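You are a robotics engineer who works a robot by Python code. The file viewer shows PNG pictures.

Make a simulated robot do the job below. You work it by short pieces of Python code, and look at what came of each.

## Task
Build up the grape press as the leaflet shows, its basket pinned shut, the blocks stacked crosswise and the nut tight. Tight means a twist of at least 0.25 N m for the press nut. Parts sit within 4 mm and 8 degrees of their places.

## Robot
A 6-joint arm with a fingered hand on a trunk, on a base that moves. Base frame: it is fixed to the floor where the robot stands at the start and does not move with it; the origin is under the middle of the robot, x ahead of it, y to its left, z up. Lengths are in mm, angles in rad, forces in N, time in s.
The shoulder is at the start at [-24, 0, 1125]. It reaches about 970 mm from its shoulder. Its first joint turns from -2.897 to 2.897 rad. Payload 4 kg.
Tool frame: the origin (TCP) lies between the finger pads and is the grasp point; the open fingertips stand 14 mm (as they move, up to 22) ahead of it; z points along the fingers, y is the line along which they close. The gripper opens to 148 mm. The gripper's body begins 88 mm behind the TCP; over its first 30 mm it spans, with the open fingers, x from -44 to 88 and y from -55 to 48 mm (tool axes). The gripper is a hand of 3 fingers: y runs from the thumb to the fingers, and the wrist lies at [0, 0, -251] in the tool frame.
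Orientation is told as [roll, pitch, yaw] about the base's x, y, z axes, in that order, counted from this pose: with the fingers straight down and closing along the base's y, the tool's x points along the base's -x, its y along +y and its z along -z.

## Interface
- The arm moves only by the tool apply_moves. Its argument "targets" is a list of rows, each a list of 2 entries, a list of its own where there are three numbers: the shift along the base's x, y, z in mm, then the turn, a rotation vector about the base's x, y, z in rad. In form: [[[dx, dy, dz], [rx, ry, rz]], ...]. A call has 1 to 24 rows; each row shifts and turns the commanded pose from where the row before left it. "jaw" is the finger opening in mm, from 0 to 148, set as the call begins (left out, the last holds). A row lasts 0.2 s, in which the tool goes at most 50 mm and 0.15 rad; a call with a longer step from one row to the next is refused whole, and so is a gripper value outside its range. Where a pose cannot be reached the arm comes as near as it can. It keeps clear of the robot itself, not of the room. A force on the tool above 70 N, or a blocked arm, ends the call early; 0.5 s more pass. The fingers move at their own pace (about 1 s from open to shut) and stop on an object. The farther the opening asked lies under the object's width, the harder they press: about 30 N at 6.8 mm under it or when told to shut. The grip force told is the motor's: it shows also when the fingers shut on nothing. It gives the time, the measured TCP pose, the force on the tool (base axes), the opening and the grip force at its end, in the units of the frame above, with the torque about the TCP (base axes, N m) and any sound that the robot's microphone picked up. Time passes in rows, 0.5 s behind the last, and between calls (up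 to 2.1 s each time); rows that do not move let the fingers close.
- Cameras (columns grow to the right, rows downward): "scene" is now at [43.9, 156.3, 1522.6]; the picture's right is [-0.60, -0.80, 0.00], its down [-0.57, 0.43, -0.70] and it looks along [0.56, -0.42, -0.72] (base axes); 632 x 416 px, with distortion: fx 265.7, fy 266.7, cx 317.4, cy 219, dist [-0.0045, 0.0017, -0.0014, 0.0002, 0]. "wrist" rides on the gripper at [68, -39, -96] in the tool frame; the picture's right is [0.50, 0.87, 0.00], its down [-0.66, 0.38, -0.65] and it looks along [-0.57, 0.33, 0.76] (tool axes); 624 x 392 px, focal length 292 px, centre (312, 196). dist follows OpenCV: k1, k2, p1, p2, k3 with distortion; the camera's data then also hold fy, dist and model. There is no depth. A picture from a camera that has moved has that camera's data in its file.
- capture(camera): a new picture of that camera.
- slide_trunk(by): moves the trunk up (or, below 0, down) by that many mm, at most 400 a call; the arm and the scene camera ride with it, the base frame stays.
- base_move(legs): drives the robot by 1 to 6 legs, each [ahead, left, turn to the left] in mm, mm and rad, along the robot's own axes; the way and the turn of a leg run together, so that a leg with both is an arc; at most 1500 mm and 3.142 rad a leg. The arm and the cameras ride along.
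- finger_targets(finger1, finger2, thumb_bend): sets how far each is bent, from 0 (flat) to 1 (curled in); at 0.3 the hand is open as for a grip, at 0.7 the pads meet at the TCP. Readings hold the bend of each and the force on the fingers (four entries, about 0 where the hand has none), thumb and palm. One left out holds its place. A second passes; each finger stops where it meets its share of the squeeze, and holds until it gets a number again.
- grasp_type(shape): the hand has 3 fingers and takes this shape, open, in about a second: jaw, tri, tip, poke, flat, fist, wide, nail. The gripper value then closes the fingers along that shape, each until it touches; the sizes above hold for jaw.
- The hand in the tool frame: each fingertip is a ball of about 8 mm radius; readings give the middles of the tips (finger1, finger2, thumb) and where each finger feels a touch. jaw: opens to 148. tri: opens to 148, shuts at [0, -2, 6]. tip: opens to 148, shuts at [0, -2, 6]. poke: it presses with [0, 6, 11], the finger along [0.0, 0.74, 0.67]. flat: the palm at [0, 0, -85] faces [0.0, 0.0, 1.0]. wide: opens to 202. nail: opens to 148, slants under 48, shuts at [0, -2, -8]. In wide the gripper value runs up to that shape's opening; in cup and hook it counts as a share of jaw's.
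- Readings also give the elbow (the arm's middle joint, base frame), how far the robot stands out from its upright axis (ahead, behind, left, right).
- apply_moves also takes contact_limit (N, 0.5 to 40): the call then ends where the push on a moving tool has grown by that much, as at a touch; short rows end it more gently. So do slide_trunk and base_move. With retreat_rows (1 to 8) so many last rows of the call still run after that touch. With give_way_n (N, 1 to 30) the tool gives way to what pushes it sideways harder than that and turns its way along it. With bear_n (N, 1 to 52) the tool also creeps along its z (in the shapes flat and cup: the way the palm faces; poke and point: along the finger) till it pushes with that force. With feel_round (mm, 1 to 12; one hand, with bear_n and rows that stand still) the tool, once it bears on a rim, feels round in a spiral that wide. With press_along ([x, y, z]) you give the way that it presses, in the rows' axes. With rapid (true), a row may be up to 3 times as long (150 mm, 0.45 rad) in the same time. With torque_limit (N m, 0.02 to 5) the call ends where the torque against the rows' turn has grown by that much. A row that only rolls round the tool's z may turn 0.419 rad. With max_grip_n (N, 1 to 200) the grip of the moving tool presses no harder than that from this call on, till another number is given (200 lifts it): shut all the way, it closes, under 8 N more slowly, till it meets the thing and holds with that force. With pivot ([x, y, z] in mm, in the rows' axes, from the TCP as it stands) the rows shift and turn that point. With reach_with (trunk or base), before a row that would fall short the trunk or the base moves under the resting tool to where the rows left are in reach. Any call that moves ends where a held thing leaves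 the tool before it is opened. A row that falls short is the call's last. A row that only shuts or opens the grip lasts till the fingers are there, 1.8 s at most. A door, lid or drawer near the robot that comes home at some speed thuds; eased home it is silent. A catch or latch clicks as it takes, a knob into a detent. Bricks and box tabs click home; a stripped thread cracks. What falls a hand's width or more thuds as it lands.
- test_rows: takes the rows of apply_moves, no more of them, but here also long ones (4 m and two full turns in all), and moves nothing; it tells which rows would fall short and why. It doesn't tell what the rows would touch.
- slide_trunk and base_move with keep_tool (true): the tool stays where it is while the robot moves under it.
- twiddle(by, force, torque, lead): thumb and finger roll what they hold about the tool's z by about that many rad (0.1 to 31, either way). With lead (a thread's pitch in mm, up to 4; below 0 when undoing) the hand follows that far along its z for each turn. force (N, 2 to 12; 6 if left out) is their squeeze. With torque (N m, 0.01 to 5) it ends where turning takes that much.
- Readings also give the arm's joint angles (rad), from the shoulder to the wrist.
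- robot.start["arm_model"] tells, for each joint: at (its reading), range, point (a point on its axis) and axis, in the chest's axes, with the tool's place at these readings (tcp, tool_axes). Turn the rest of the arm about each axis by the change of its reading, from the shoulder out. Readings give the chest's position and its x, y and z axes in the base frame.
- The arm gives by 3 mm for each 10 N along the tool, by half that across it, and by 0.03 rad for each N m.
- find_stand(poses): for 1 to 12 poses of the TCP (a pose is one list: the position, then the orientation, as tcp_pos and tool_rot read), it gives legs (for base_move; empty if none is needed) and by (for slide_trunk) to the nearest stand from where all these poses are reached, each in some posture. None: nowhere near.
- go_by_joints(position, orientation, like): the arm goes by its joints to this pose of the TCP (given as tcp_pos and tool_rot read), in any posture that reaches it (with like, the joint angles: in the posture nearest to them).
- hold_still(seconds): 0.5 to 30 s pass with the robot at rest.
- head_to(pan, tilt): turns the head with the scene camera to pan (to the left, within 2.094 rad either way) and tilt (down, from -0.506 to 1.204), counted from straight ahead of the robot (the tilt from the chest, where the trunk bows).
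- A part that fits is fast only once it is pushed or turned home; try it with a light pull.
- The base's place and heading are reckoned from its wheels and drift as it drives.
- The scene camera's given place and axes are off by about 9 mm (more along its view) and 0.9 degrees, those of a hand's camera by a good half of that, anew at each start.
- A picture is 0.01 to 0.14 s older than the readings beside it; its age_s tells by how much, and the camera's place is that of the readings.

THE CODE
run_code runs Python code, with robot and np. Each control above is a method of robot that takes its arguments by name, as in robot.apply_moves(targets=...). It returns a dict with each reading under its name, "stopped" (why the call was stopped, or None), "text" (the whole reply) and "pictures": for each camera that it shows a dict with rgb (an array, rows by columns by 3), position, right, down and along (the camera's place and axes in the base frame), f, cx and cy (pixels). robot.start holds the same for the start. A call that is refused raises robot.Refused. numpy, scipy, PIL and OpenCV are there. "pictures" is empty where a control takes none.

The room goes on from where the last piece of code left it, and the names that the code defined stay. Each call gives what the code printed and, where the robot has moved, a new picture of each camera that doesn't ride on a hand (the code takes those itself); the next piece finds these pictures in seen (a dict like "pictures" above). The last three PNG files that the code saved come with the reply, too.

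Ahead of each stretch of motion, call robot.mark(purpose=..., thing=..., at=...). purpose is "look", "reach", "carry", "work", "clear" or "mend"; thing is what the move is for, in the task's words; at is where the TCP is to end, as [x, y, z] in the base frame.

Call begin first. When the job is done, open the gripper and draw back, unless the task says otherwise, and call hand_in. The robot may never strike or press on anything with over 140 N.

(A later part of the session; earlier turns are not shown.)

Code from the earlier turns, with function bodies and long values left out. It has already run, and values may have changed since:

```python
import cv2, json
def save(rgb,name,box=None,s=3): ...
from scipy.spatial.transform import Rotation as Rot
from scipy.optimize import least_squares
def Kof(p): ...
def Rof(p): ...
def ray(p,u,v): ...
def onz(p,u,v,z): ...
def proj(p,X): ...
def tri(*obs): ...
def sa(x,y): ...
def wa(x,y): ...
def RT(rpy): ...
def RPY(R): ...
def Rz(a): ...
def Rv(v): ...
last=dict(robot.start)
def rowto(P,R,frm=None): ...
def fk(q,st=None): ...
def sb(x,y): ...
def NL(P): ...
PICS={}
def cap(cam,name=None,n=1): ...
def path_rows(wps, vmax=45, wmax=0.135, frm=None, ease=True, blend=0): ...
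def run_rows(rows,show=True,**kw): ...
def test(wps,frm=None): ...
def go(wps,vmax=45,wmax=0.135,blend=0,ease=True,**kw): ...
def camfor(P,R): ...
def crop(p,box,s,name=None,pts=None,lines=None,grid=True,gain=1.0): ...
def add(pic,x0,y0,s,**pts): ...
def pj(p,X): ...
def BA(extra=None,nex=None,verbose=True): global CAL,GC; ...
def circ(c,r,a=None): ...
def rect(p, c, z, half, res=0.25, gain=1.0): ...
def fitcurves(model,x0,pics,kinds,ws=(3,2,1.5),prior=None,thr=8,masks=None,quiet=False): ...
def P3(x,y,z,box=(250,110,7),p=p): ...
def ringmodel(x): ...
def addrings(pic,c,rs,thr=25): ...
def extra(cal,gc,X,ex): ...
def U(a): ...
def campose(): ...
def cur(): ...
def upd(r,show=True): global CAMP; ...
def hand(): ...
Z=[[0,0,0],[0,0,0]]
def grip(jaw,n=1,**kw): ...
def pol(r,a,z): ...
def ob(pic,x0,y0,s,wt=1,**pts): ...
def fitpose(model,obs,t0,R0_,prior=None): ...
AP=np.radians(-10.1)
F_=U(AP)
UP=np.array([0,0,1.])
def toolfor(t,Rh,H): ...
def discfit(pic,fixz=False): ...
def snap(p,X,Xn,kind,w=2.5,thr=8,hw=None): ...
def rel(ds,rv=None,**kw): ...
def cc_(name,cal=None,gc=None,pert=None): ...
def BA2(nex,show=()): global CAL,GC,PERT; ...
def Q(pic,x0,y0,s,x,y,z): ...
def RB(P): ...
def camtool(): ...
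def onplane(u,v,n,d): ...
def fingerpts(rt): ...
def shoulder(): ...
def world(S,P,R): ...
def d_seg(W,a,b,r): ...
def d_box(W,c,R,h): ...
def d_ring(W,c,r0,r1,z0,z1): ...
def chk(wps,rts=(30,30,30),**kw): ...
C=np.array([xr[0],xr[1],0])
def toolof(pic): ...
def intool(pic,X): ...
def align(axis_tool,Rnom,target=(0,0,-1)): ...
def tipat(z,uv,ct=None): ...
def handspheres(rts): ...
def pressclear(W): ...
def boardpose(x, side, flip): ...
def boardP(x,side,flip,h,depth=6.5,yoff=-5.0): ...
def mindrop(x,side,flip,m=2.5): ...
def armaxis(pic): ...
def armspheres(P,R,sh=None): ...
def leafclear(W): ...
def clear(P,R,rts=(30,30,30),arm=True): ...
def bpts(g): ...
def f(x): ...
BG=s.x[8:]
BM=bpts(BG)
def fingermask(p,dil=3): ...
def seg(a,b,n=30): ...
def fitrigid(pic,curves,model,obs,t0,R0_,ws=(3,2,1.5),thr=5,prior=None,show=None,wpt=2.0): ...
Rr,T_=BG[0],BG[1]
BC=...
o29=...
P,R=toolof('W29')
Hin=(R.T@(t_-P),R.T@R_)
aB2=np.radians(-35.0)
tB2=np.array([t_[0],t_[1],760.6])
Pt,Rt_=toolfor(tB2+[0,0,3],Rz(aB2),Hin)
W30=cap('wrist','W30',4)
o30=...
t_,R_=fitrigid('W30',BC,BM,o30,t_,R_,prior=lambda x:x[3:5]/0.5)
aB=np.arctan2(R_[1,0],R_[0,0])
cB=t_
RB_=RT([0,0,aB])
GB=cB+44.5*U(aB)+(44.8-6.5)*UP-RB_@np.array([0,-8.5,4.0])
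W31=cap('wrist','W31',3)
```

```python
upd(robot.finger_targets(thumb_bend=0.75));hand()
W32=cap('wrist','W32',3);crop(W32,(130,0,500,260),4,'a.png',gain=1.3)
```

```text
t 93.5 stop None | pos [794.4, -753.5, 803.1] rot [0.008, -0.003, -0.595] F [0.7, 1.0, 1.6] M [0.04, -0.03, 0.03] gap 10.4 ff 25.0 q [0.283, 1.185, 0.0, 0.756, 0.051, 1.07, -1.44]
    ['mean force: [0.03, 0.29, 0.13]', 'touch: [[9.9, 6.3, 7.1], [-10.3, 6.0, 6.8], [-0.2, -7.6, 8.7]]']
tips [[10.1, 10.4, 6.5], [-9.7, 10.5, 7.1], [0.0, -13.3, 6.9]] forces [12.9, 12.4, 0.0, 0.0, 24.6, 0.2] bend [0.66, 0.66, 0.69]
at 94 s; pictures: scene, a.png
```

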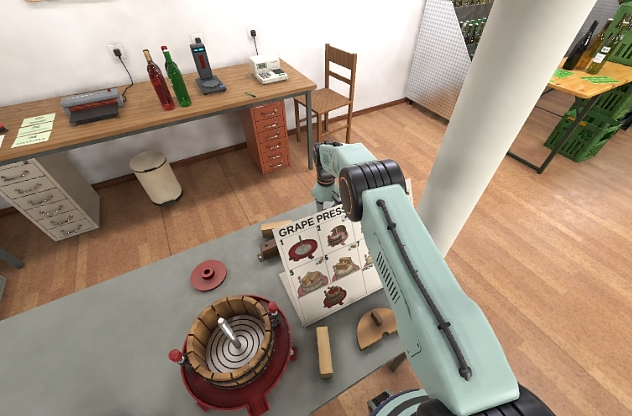

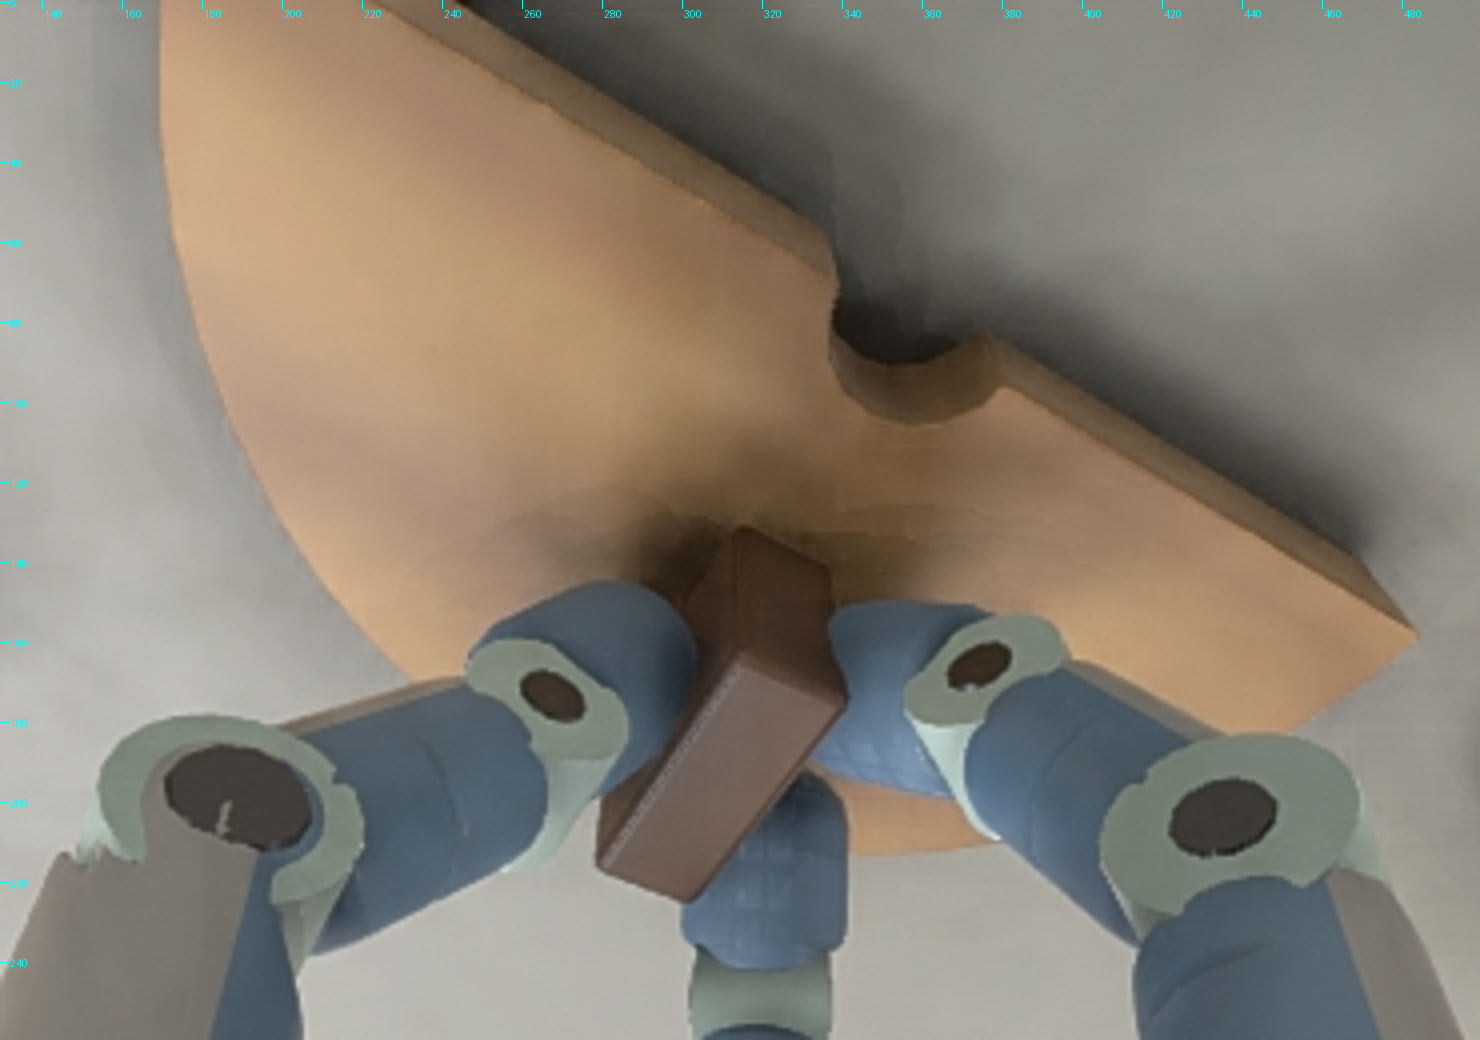

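```python
o32=ob('W32',130,0,4,nR=(835,279),nL=(1001,387),nL0=(990,330),bNR=(744,524),bNL=(831,569),tFL=(691,905),tNL=(849,701),tNR=(744,657),tFR=(594,862),cL=(1420,637))
t_,R_=fitpose(BM,o32,cB,Rz(aB))
t_,R_=fitrigid('W32',BC,BM,o32,t_,R_)
P,R=toolof('W32');Hin=(R.T@(t_-P),R.T@R_);print(Hin[0])
bs=np.vstack([circ([0,0,z],70,np.linspace(-1.5,1.5,25)) for z in (6,12)]+[seg([6,s*16,9],[6,s*70,9],8) for s in (1,-1)])
HELD=np.c_[bs@Hin[1].T+Hin[0],np.full(len(bs),6.5)]
Rf=Rz(AP+np.pi)
def tf(t,yawdeg): return toolfor(t,Rz(np.radians(yawdeg)),Hin)
def tcpw(P_,yawdeg): return (np.array(P_,float),Rz(np.radians(yawdeg))@Hin[1].T)
wps=[(P+[0,0,60],R),tcpw([785,-730,1000],-65),tcpw([745,-665,1105],-95),tcpw([590,-470,1105],-150),tcpw([505,-310,1020],-185),toolfor(C-16*F_+935*UP,Rf,Hin)]
chk(wps,(13,13,13),blend=36);print(test(wps))
Pf,Rff=toolfor(C+845*UP,Rf,Hin);HE=HELD;HELD=None;print(Pf,clear(Pf,Rff,(13,13,13)),clear(Pf,Rff,(17,17,19)));HELD=HE
```

```text
pose [ 757.8 -729.6  760.3] rpy deg [0.18, 0.08, -33.4] res [('nR', 2.5), ('nL', 0.8), ('nL0', 3.2), ('bNR', 0.3), ('bNL', 0.5), ('tFL', 0.5), ('tNL', 0.7), ('tNR', 0.8), ('tFR', 2.1), ('cL', 0.3)]
edge pose [ 757.6 -729.4  760.1] rpy [0.05, -0.05, -33.64] n 156 med 0.21
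[44.4 -1.9 42.7]
{'leaf': 24, 'spindle': 9, 'basket': 34, 'pins': 32, 'table': 14, 'reach': 398} max reach 696
every row is in reach
[ 527.6 -277.9  887.8] {'leaf': np.float64(148.89188685585302), 'spindle': np.float64(3.6242876198572205), 'basket': np.float64(0.14447666135735027), 'pins': np.float64(57.16778936311002), 'table': np.float64(114.21569635316041), 'reach': np.float64(402.7064606838273)} {'leaf': np.float64(146.2468784276068), 'spindle': np.float64(3.6242876198572205), 'basket': np.float64(-2.48837360220472), 'pins': np.float64(53.563516776651554), 'table': np.float64(114.1799877004596), 'reach': np.float64(402.7064606838273)}
at 94 s; pictures: scene
```

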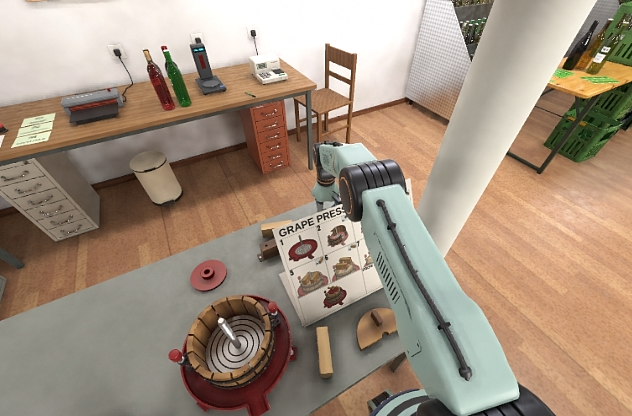

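```python
upd(robot.finger_targets(thumb_bend=0.655));hand()
```

```text
t 94.8 stop None | pos [794.1, -753.4, 802.4] rot [0.005, -0.004, -0.596] F [0.3, -0.8, 0.7] M [-0.02, 0.02, 0.02] gap 21.2 ff 0.1 q [0.283, 1.185, 0.0, 0.754, 0.049, 1.07, -1.438]
    ['mean force: [-0.07, -0.04, 0.39]', 'touch: [-, -, [-0.4, -15.7, 5.3]]']
tips [[8.5, 12.0, 6.9], [-8.9, 11.9, 5.2], [-0.4, -22.5, 5.0]] forces [0.0, 0.0, 0.1, 0.1, 0.4, 0.1] bend [0.66, 0.67, 0.61]
at 95 s; pictures: scene
```

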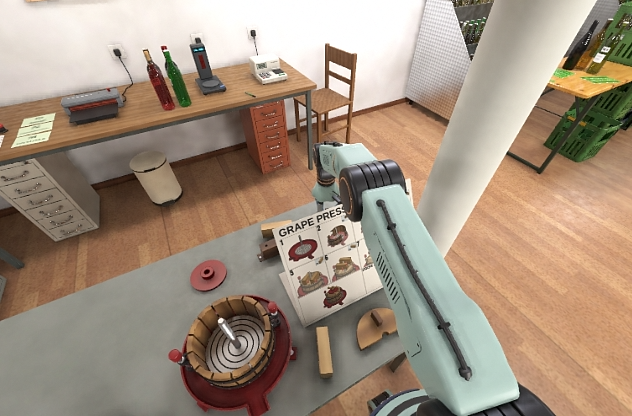

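```python
W33=cap('wrist','W33',3);crop(W33,(130,0,500,260),3,'b.png',gain=1.3)
upd(robot.apply_moves(targets=[Z],max_grip_n=10))
upd(robot.finger_targets(finger1=0.72,finger2=0.72,thumb_bend=0.75));hand()
W34=cap('wrist','W34',3);crop(W34,(130,0,500,260),4,'a.png',gain=1.3)
```

```text
t 95.5 stop None | pos [794.2, -753.3, 802.3] rot [0.005, -0.004, -0.596] F [0.2, 0.4, 1.2] M [-0.01, 0.01, 0.0] gap 14.6 ff 0.9 q [0.283, 1.187, 0.0, 0.754, 0.049, 1.07, -1.438]
    ['mean force: [-0.17, -0.33, 0.0]', 'touch: [[10.1, -1.5, 5.3], [-11.6, -0.2, 5.9], [0.3, -14.9, 4.1]]', "joints allow a turn about the tool's z of: [4.363, -1.571]"]
t 96.4 stop None | pos [794.2, -753.0, 802.6] rot [0.006, -0.004, -0.595] F [0.7, 0.5, 0.5] M [-0.03, 0.01, 0.02] gap 11.5 ff 6.1 q [0.283, 1.185, 0.0, 0.754, 0.047, 1.07, -1.438]
    ['mean force: [0.24, 0.36, 0.45]', 'touch: [[5.1, -0.4, 5.3], [-7.8, -1.0, 5.5], [-0.4, -15.7, 5.9]]']
tips [[6.3, 3.8, 4.3], [-8.6, 5.8, 5.9], [-0.3, -22.2, 6.5]] forces [4.1, 2.6, 0.0, 0.0, 5.3, 0.0] bend [0.71, 0.69, 0.63]
at 96 s; pictures: scene, b.png, a.png
```

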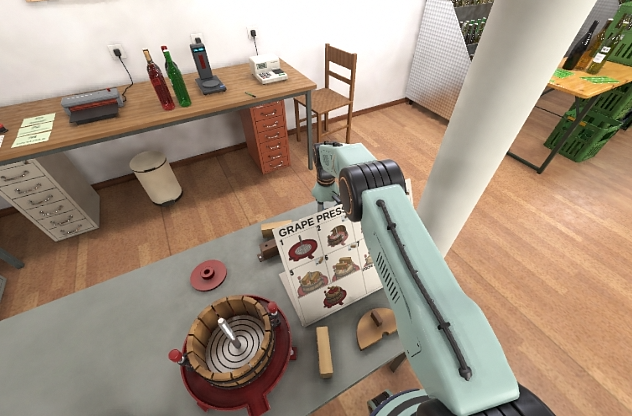

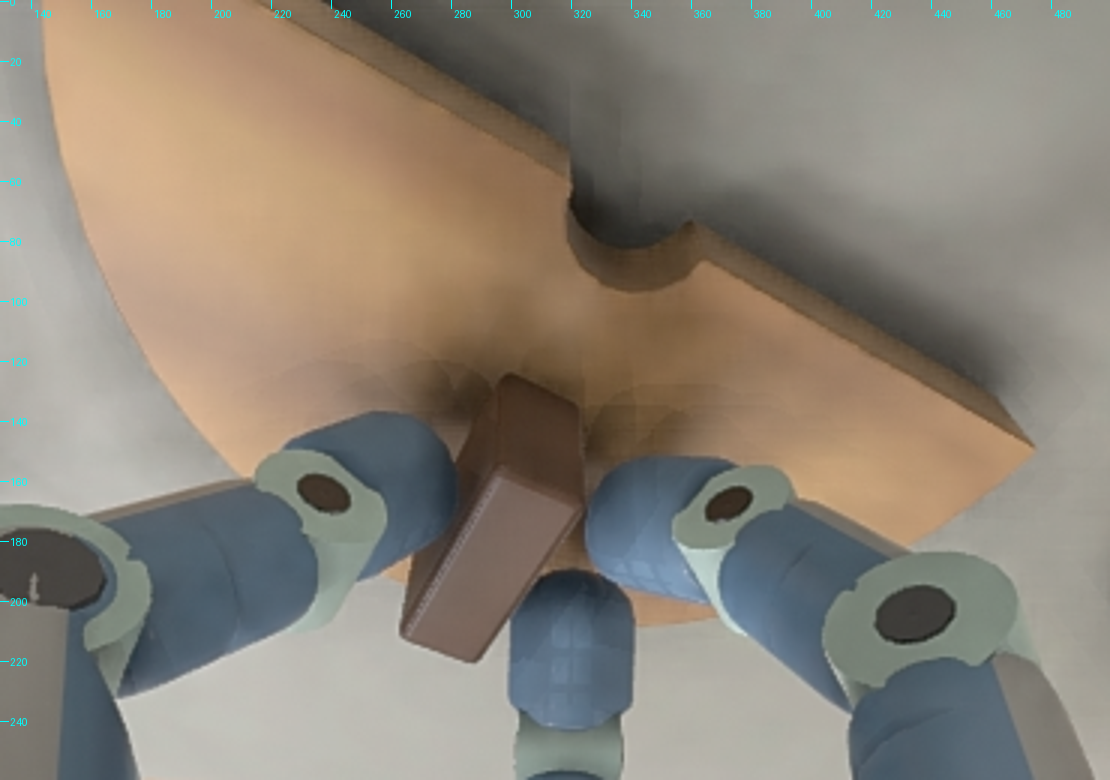

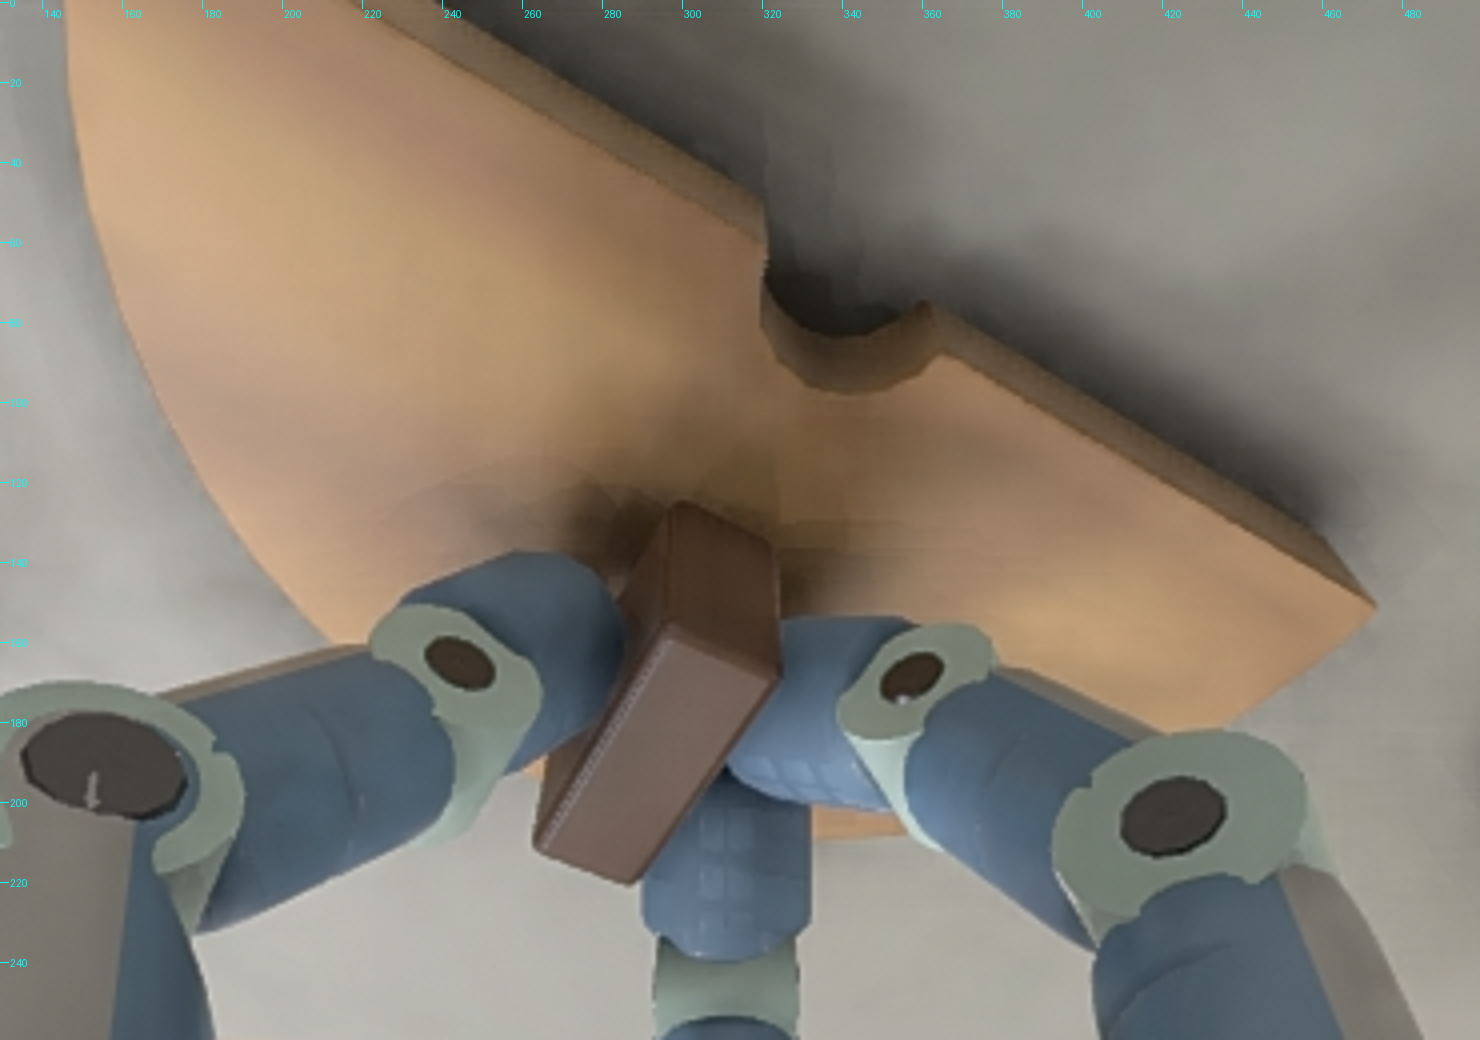

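```python
P,R=cur()
robot.mark(purpose='carry',thing='half board',at=(C-44*F_+888*UP).tolist())
go([(P+[0,0,60],R)],vmax=22);hand()
W35=cap('wrist','W35',4)
o34=ob('W34',130,0,4,nL=(943,353),nL0=(927,299),bNR=(680,500),bNL=(771,543),tFL=(631,886),tNL=(783,674),tNR=(676,633),cL=(1378,606))
t0_,R0_=fitpose(BM,o34,cB,Rz(aB));t0_,R0_=fitrigid('W34',BC,BM,o34,t0_,R0_)
t_,R_=fitrigid('W35',BC,BM,[],t0_+toolof('W35')[0]-toolof('W34')[0],R0_,ws=(6,4,2,1.5),show=('a.png',(130,0,500,260),4))
```

```text
t 97.7 stop None | pos [794.1, -753.4, 862.0] rot [0.007, -0.003, -0.597] F [-0.8, 0.5, -1.0] M [0.05, -0.01, -0.02] gap 11.6 ff 5.9 q [0.286, 1.084, 0.0, 0.787, 0.047, 1.138, -1.438]
    ['touch: [[3.5, -1.1, 5.7], [-6.8, -1.0, 5.4], [0.3, -16.0, 5.9]]', "joints allow a turn about the tool's z of: [4.363, -1.571]"]
tips [[5.1, 3.7, 4.2], [-8.9, 3.2, 4.8], [-0.3, -21.6, 7.8]] forces [4.1, 2.2, 0.0, 0.0, 5.3, 0.1] bend [0.71, 0.69, 0.63]
pose [ 753.1 -736.9  760.7] rpy deg [-0.68, 0.3, -32.96] res [('nL', 0.5), ('nL0', 1.8), ('bNR', 0.6), ('bNL', 0.4), ('tFL', 0.6), ('tNL', 0.8), ('tNR', 0.9), ('cL', 0.4)]
edge pose [ 753.3 -736.6  760.1] rpy [-0.08, -0.02, -33.1] n 140 med 0.21
edge pose [ 756.4 -734.3  819.3] rpy [3.89, -1.59, -35.7] n 120 med 0.20
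at 98 s; pictures: scene, a.png
```

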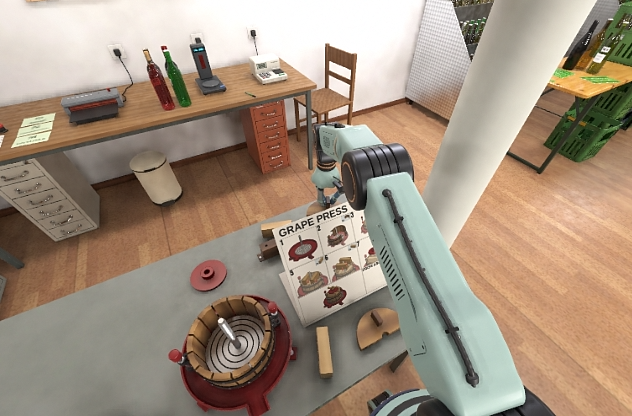

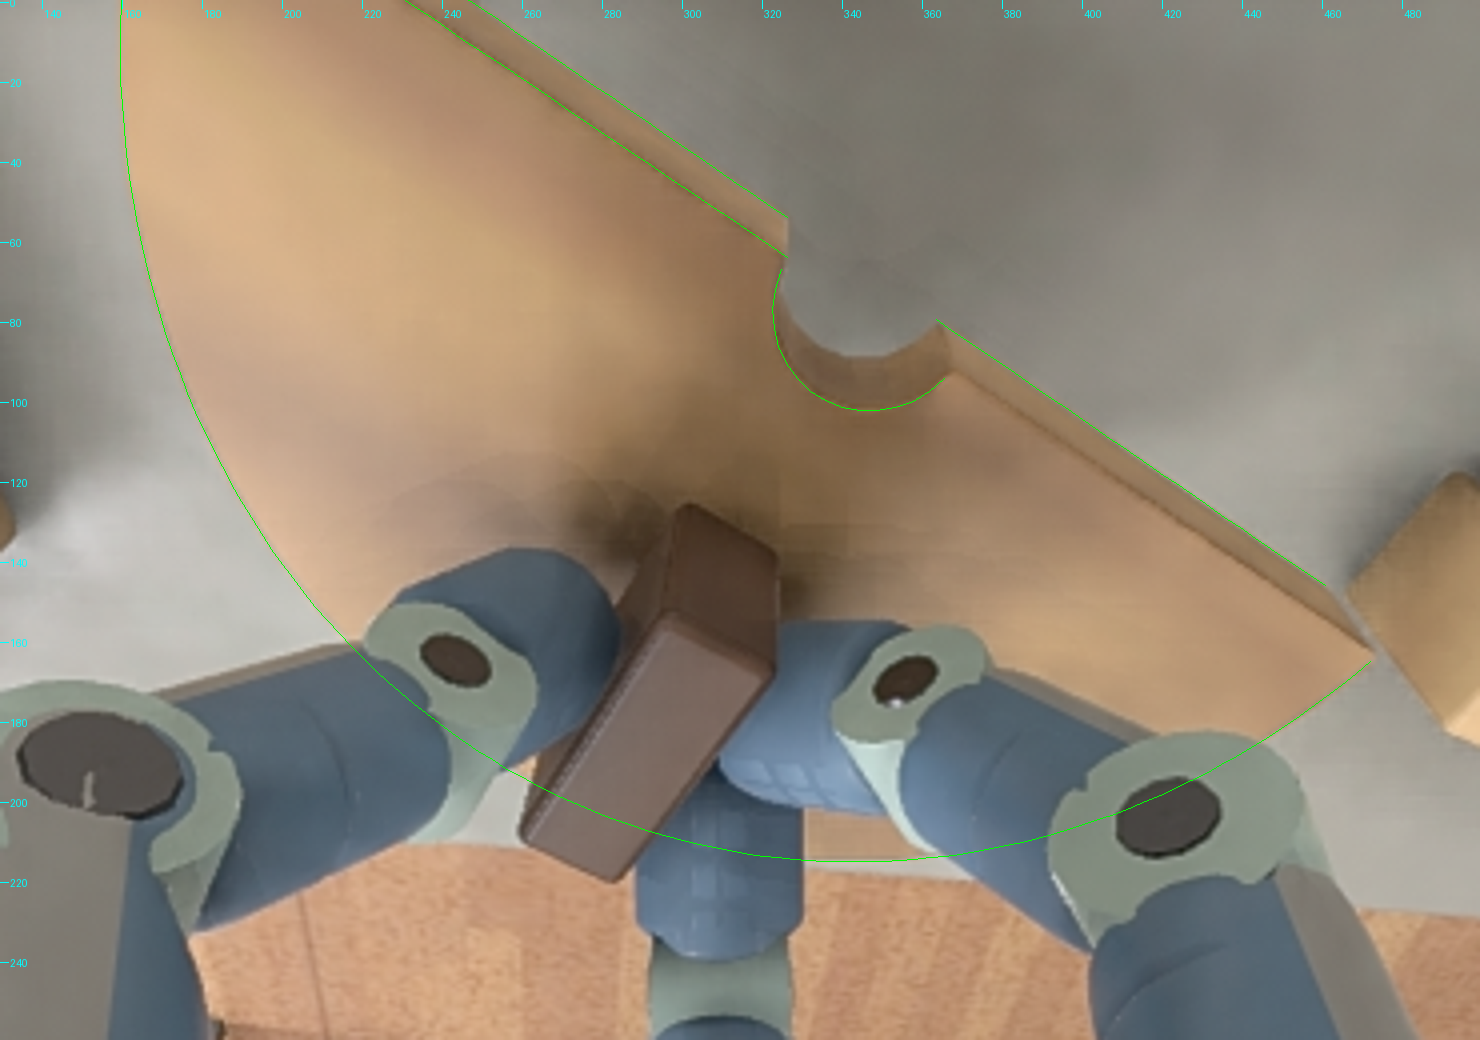

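```python
P,R=toolof('W35');Hin=(R.T@(t_-P),R.T@R_)
def heldboard():
    global HELD
    HELD=np.c_[bs@Hin[1].T+Hin[0],np.full(len(bs),6.5)]
heldboard()
go([tcpw([790,-742,930],-50)],vmax=25,wmax=0.1,max_grip_n=18);hand()
def track(name,show='a.png',box=(130,0,500,260),s=4,ws=(6,4,2,1.5)):
    global Hin
    cap('wrist',name,4);P,R=toolof(name)
    t_,R_=fitrigid(name,BC,BM,[],P+R@Hin[0],R@Hin[1],ws=ws,show=(show,box,s))
    H=(R.T@(t_-P),R.T@R_);print('in hand',H[0],'change',H[0]-Hin[0],np.degrees(Rot.from_matrix(H[1]@Hin[1].T).as_rotvec()));Hin=H;return t_,R_
t_,R_=track('W36')
```

```text
t 99.1 stop None | pos [789.1, -742.5, 928.1] rot [-0.069, 0.027, -0.85] F [0.0, -0.5, -1.7] M [0.02, -0.02, 0.03] gap 11.3 ff 7.4 q [0.257, 1.023, 0.0, 0.717, -0.017, 1.328, -1.133]
    ['touch: [[2.7, -1.6, 5.7], [-6.0, -1.1, 4.8], [-0.6, -17.6, 5.7]]', "joints allow a turn about the tool's z of: [4.014, -1.745]"]
tips [[4.0, 2.0, 3.9], [-9.8, 3.3, 4.8], [0.1, -22.6, 7.0]] forces [6.3, 2.1, 0.0, 0.0, 6.4, 0.1] bend [0.72, 0.69, 0.63]
edge pose [ 755.7 -715.   886. ] rpy [1.24, -1.05, -51.34] n 126 med 0.19
in hand [41.8 -5.8 44.3] change [-1.   0.8  0.7] [-1.7 -1.3  1.3]
at 99 s; pictures: scene, a.png
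```

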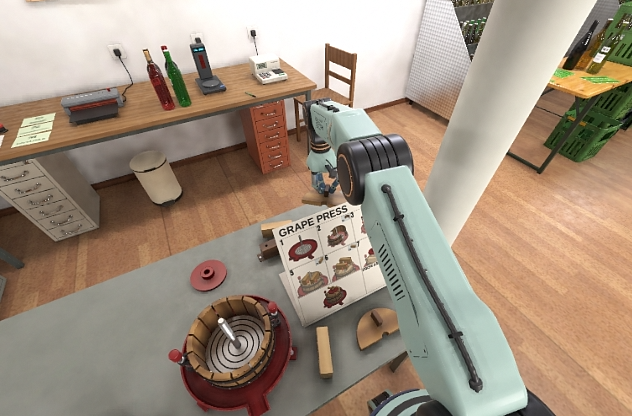

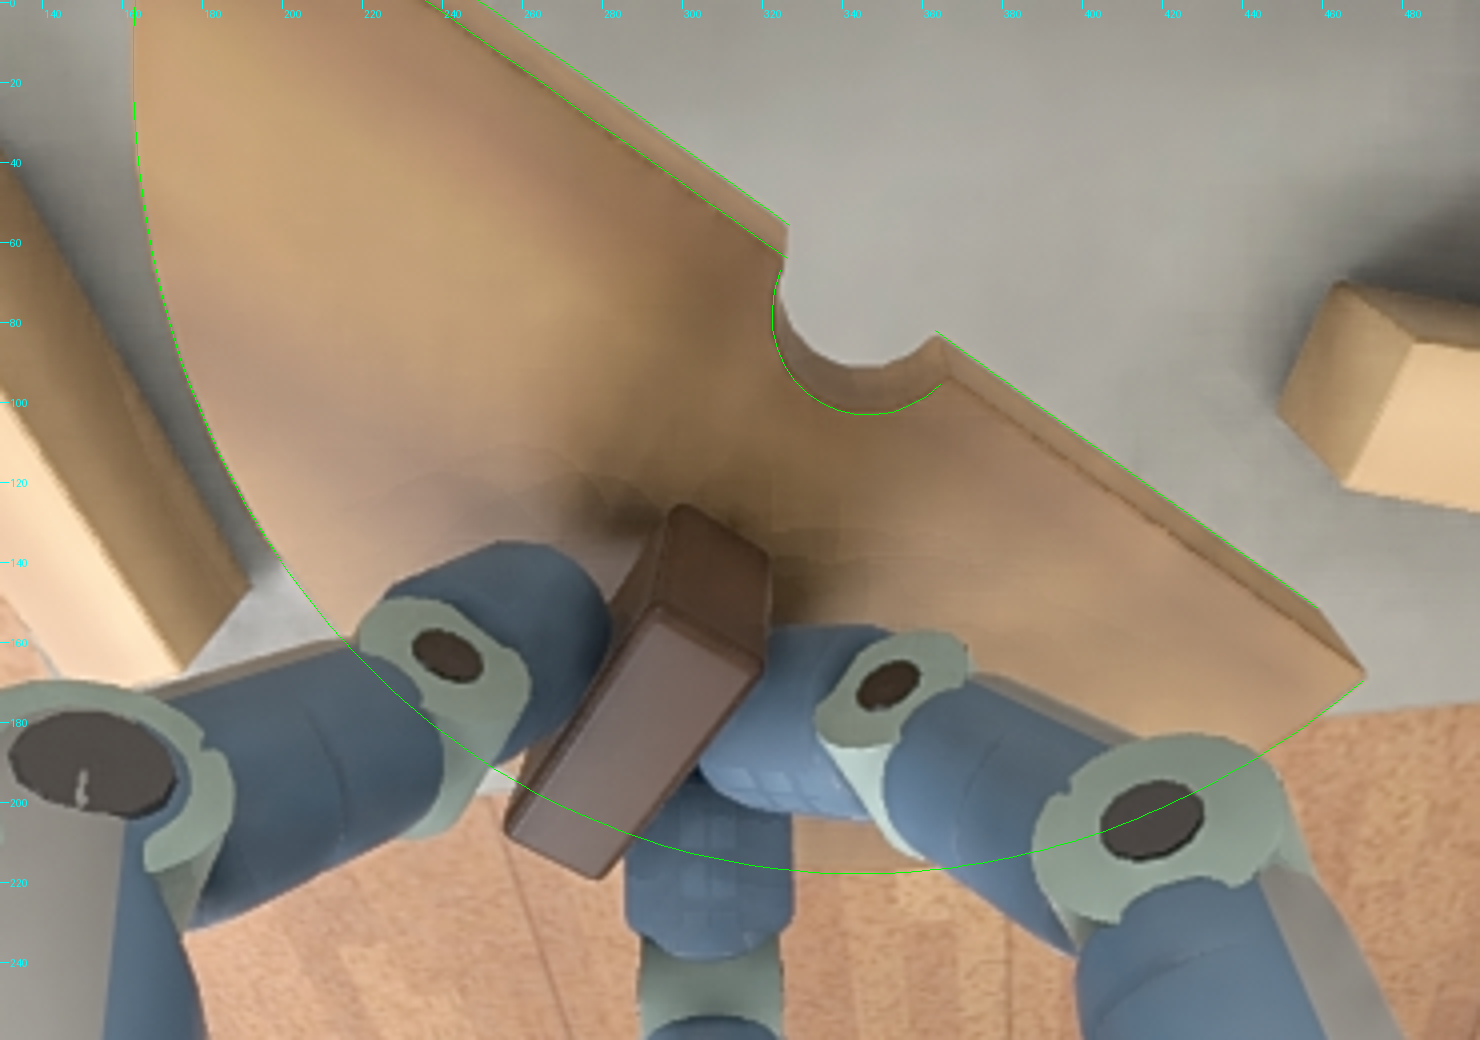

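```python
upd(robot.finger_targets(thumb_bend=0.76));hand()
t_,R_=track('W37',ws=(12,8,4,2,1.5))
```

```text
t 100.0 stop None | pos [789.1, -742.8, 927.9] rot [-0.069, 0.027, -0.85] F [-0.3, 0.6, -0.6] M [-0.01, -0.04, -0.02] gap 11.4 ff 9.9 q [0.257, 1.025, 0.0, 0.716, -0.017, 1.328, -1.134]
    ['mean force: [-0.04, 0.07, -1.07]', 'touch: [[4.3, -1.9, 7.6], [-8.8, -1.1, 7.5], [0.2, -16.5, 8.2]]']
tips [[4.7, 3.8, 4.6], [-9.4, 3.8, 6.0], [-0.8, -21.4, 8.0]] forces [6.7, 3.5, 0.0, 0.0, 9.0, 0.0] bend [0.71, 0.69, 0.65]
edge pose [ 758.1 -713.6  883.6] rpy [4.1, -2.39, -50.12] n 130 med 0.19
in hand [41.4 -2.6 46.3] change [-0.4  3.2  2. ] [-2.8 -1.5 -1.2]
at 100 s; pictures: scene, a.png
```

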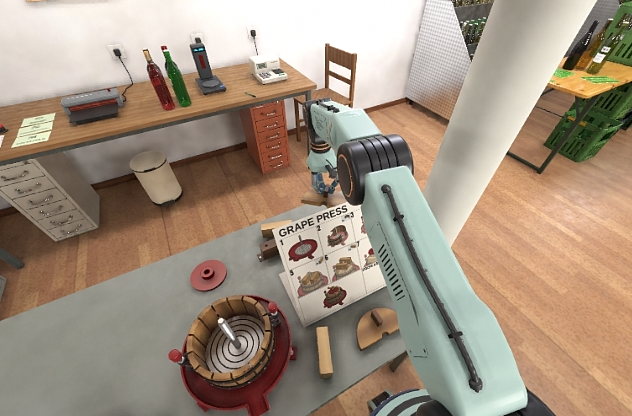

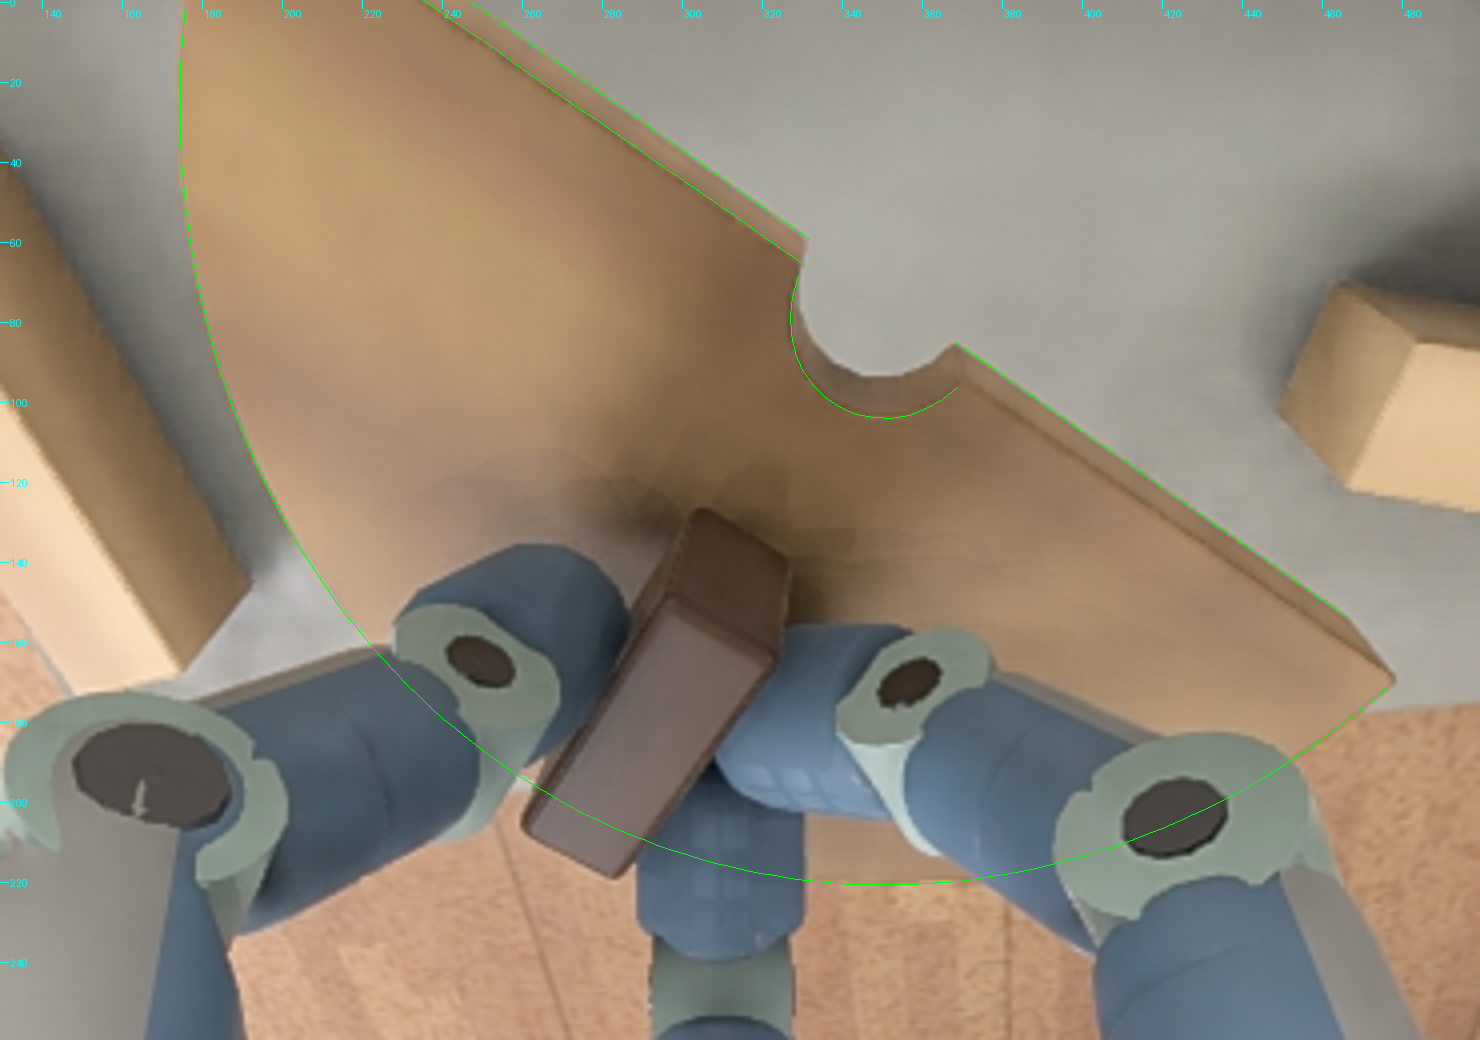

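```python
import inspect
t_,R_=track('W38');print(t_,np.degrees(RPY(R_)))
cap('scene','S28',3);crop(PICS['S28'],(0,0,632,416),2,'b.png');crop(PICS['W38'],(0,0,624,392),2,'c.png')
print(last['text'] if 'text' in last else last)
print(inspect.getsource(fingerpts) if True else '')
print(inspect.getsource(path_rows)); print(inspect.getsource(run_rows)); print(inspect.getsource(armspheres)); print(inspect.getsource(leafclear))
```

```text
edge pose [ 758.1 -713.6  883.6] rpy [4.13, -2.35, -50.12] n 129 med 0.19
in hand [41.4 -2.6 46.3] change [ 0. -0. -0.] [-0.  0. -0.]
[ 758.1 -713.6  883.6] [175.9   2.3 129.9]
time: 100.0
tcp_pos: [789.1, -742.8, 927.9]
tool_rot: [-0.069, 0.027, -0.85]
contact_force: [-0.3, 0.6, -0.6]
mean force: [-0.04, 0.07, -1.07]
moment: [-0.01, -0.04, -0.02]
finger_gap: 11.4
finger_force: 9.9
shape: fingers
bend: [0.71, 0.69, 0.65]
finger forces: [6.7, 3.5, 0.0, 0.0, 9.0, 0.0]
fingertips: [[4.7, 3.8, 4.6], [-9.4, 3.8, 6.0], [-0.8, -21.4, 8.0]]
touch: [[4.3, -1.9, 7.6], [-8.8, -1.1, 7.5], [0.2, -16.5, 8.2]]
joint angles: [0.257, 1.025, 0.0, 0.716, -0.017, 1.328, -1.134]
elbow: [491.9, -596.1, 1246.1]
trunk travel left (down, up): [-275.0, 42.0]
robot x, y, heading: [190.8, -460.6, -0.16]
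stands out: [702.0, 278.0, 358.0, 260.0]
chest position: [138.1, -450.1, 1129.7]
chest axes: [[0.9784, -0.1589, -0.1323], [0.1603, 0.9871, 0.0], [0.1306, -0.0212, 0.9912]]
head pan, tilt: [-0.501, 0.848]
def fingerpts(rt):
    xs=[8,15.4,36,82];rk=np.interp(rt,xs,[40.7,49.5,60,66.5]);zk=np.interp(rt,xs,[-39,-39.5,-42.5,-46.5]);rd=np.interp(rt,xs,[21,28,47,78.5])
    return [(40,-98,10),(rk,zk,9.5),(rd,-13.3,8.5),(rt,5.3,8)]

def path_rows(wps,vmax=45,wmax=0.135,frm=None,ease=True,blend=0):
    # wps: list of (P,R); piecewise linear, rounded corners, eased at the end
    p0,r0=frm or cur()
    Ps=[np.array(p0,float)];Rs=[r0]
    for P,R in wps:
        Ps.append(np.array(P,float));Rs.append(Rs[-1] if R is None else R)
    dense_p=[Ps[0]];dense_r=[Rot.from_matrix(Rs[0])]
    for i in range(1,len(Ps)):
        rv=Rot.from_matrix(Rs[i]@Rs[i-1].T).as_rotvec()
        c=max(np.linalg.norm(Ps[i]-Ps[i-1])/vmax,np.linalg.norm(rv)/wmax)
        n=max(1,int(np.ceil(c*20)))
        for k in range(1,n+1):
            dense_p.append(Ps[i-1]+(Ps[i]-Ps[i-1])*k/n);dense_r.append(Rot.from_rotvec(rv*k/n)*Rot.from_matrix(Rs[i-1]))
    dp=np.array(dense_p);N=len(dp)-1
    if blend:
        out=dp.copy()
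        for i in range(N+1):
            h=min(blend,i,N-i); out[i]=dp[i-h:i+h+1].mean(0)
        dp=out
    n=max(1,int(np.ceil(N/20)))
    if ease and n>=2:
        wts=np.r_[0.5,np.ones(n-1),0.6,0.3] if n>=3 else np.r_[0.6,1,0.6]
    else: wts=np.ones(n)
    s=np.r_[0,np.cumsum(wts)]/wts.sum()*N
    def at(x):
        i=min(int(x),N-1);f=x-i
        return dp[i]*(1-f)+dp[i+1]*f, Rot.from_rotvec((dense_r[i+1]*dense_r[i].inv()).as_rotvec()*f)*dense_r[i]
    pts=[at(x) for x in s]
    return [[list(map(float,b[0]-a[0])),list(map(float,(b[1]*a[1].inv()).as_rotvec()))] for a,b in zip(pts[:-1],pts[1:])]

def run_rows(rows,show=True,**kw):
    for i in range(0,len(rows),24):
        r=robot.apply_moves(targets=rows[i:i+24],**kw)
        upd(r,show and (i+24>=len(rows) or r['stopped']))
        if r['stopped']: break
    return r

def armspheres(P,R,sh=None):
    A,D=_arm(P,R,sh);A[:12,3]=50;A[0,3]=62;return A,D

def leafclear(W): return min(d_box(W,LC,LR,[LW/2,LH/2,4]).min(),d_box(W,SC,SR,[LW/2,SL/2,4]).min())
at 100 s; pictures: a.png, b.png, c.png
```

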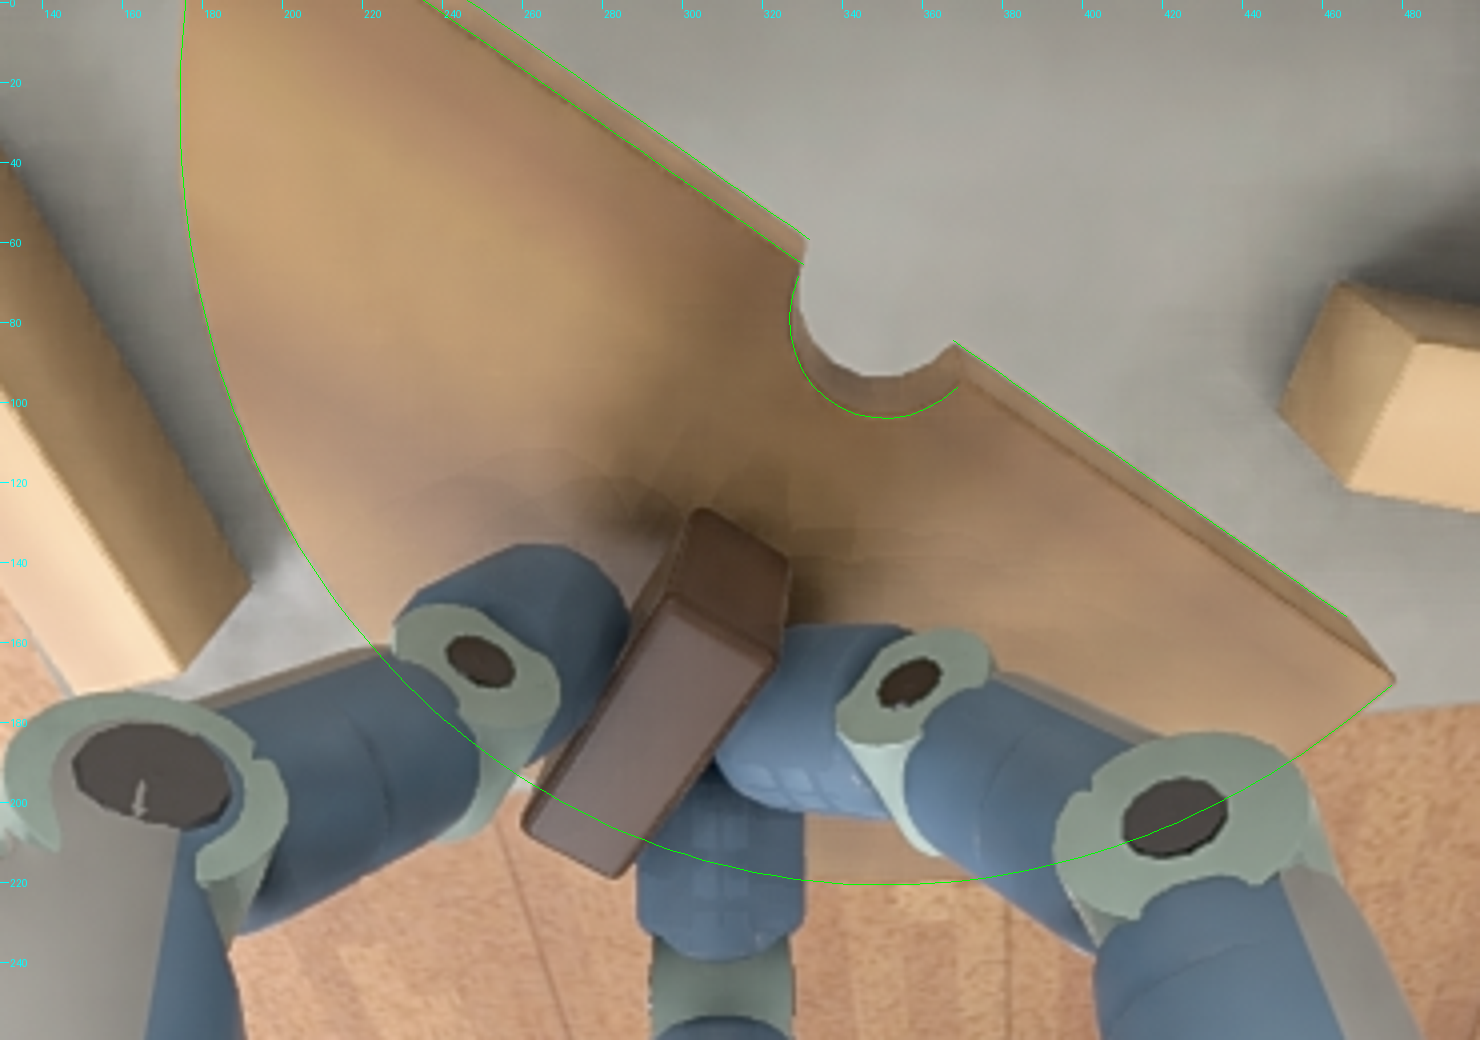

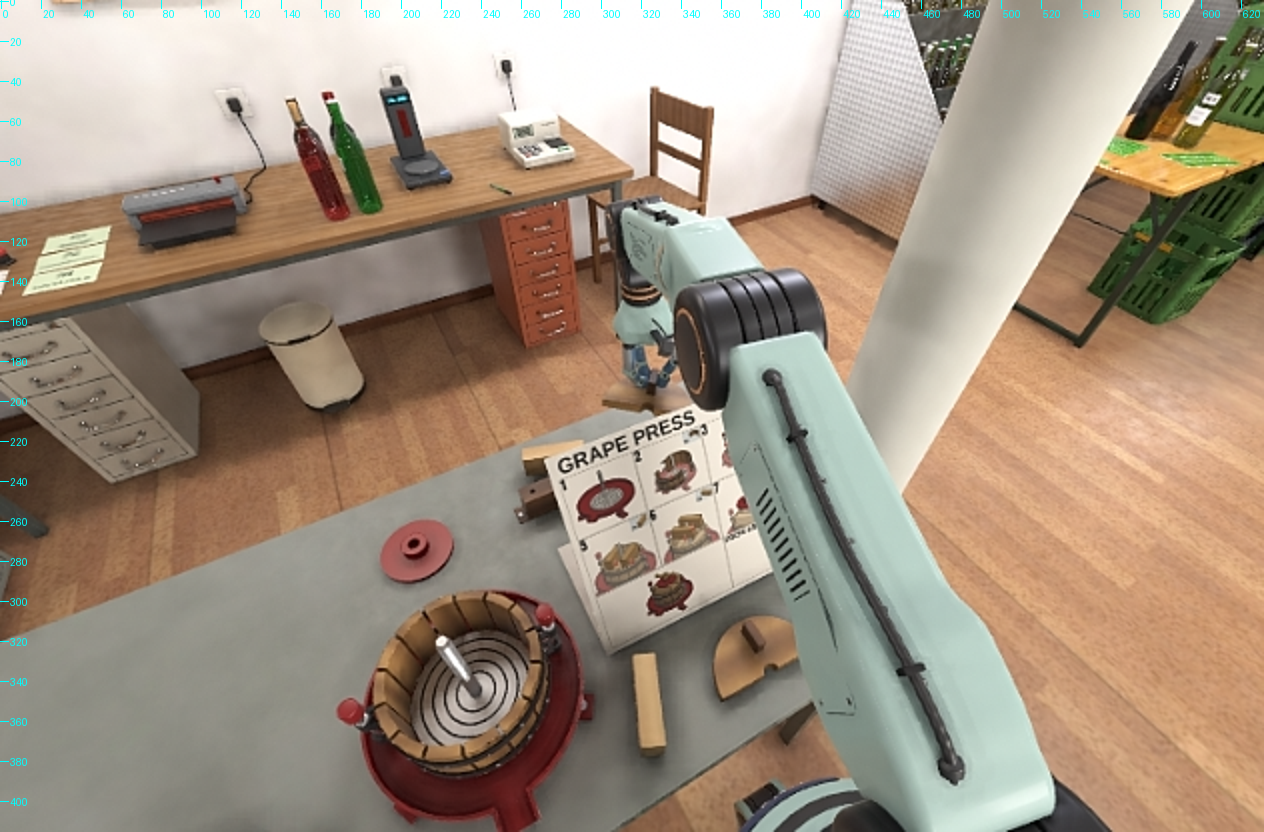

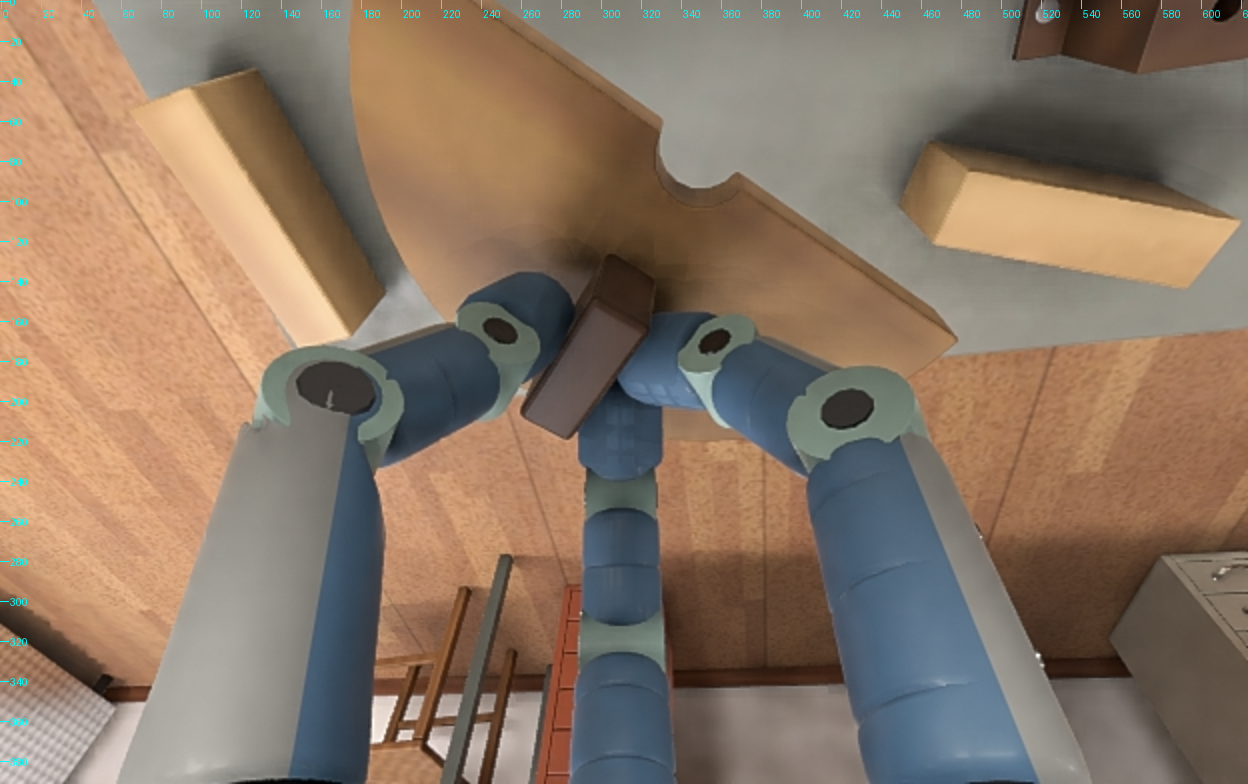

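```python
upd(robot.hold_still(seconds=2));hand()
t_,R_=track('W39');print(t_)
```

```text
t 102.0 stop None | pos [789.1, -742.8, 927.9] rot [-0.069, 0.027, -0.85] F [0.1, -0.1, -1.2] M [-0.01, -0.03, 0.0] gap 11.3 ff 9.6 q [0.257, 1.025, 0.0, 0.716, -0.017, 1.328, -1.134]
    ['mean force: [-0.04, -0.06, -1.22]', 'touch: [[4.1, -0.9, 9.1], [-7.3, -0.8, 6.6], [-0.1, -15.2, 8.6]]']
tips [[4.7, 3.8, 4.6], [-9.4, 3.8, 6.0], [0.5, -21.5, 8.9]] forces [7.4, 3.3, 0.0, 0.1, 9.4, 0.0] bend [0.71, 0.69, 0.65]
edge pose [ 757.7 -714.5  883.2] rpy [4.59, -2.87, -49.66] n 132 med 0.20
in hand [41.  -3.4 46.8] change [-0.3 -0.8  0.5] [-0.4 -0.6 -0.5]
[ 757.7 -714.5  883.2]
at 102 s; pictures: scene, a.png
```

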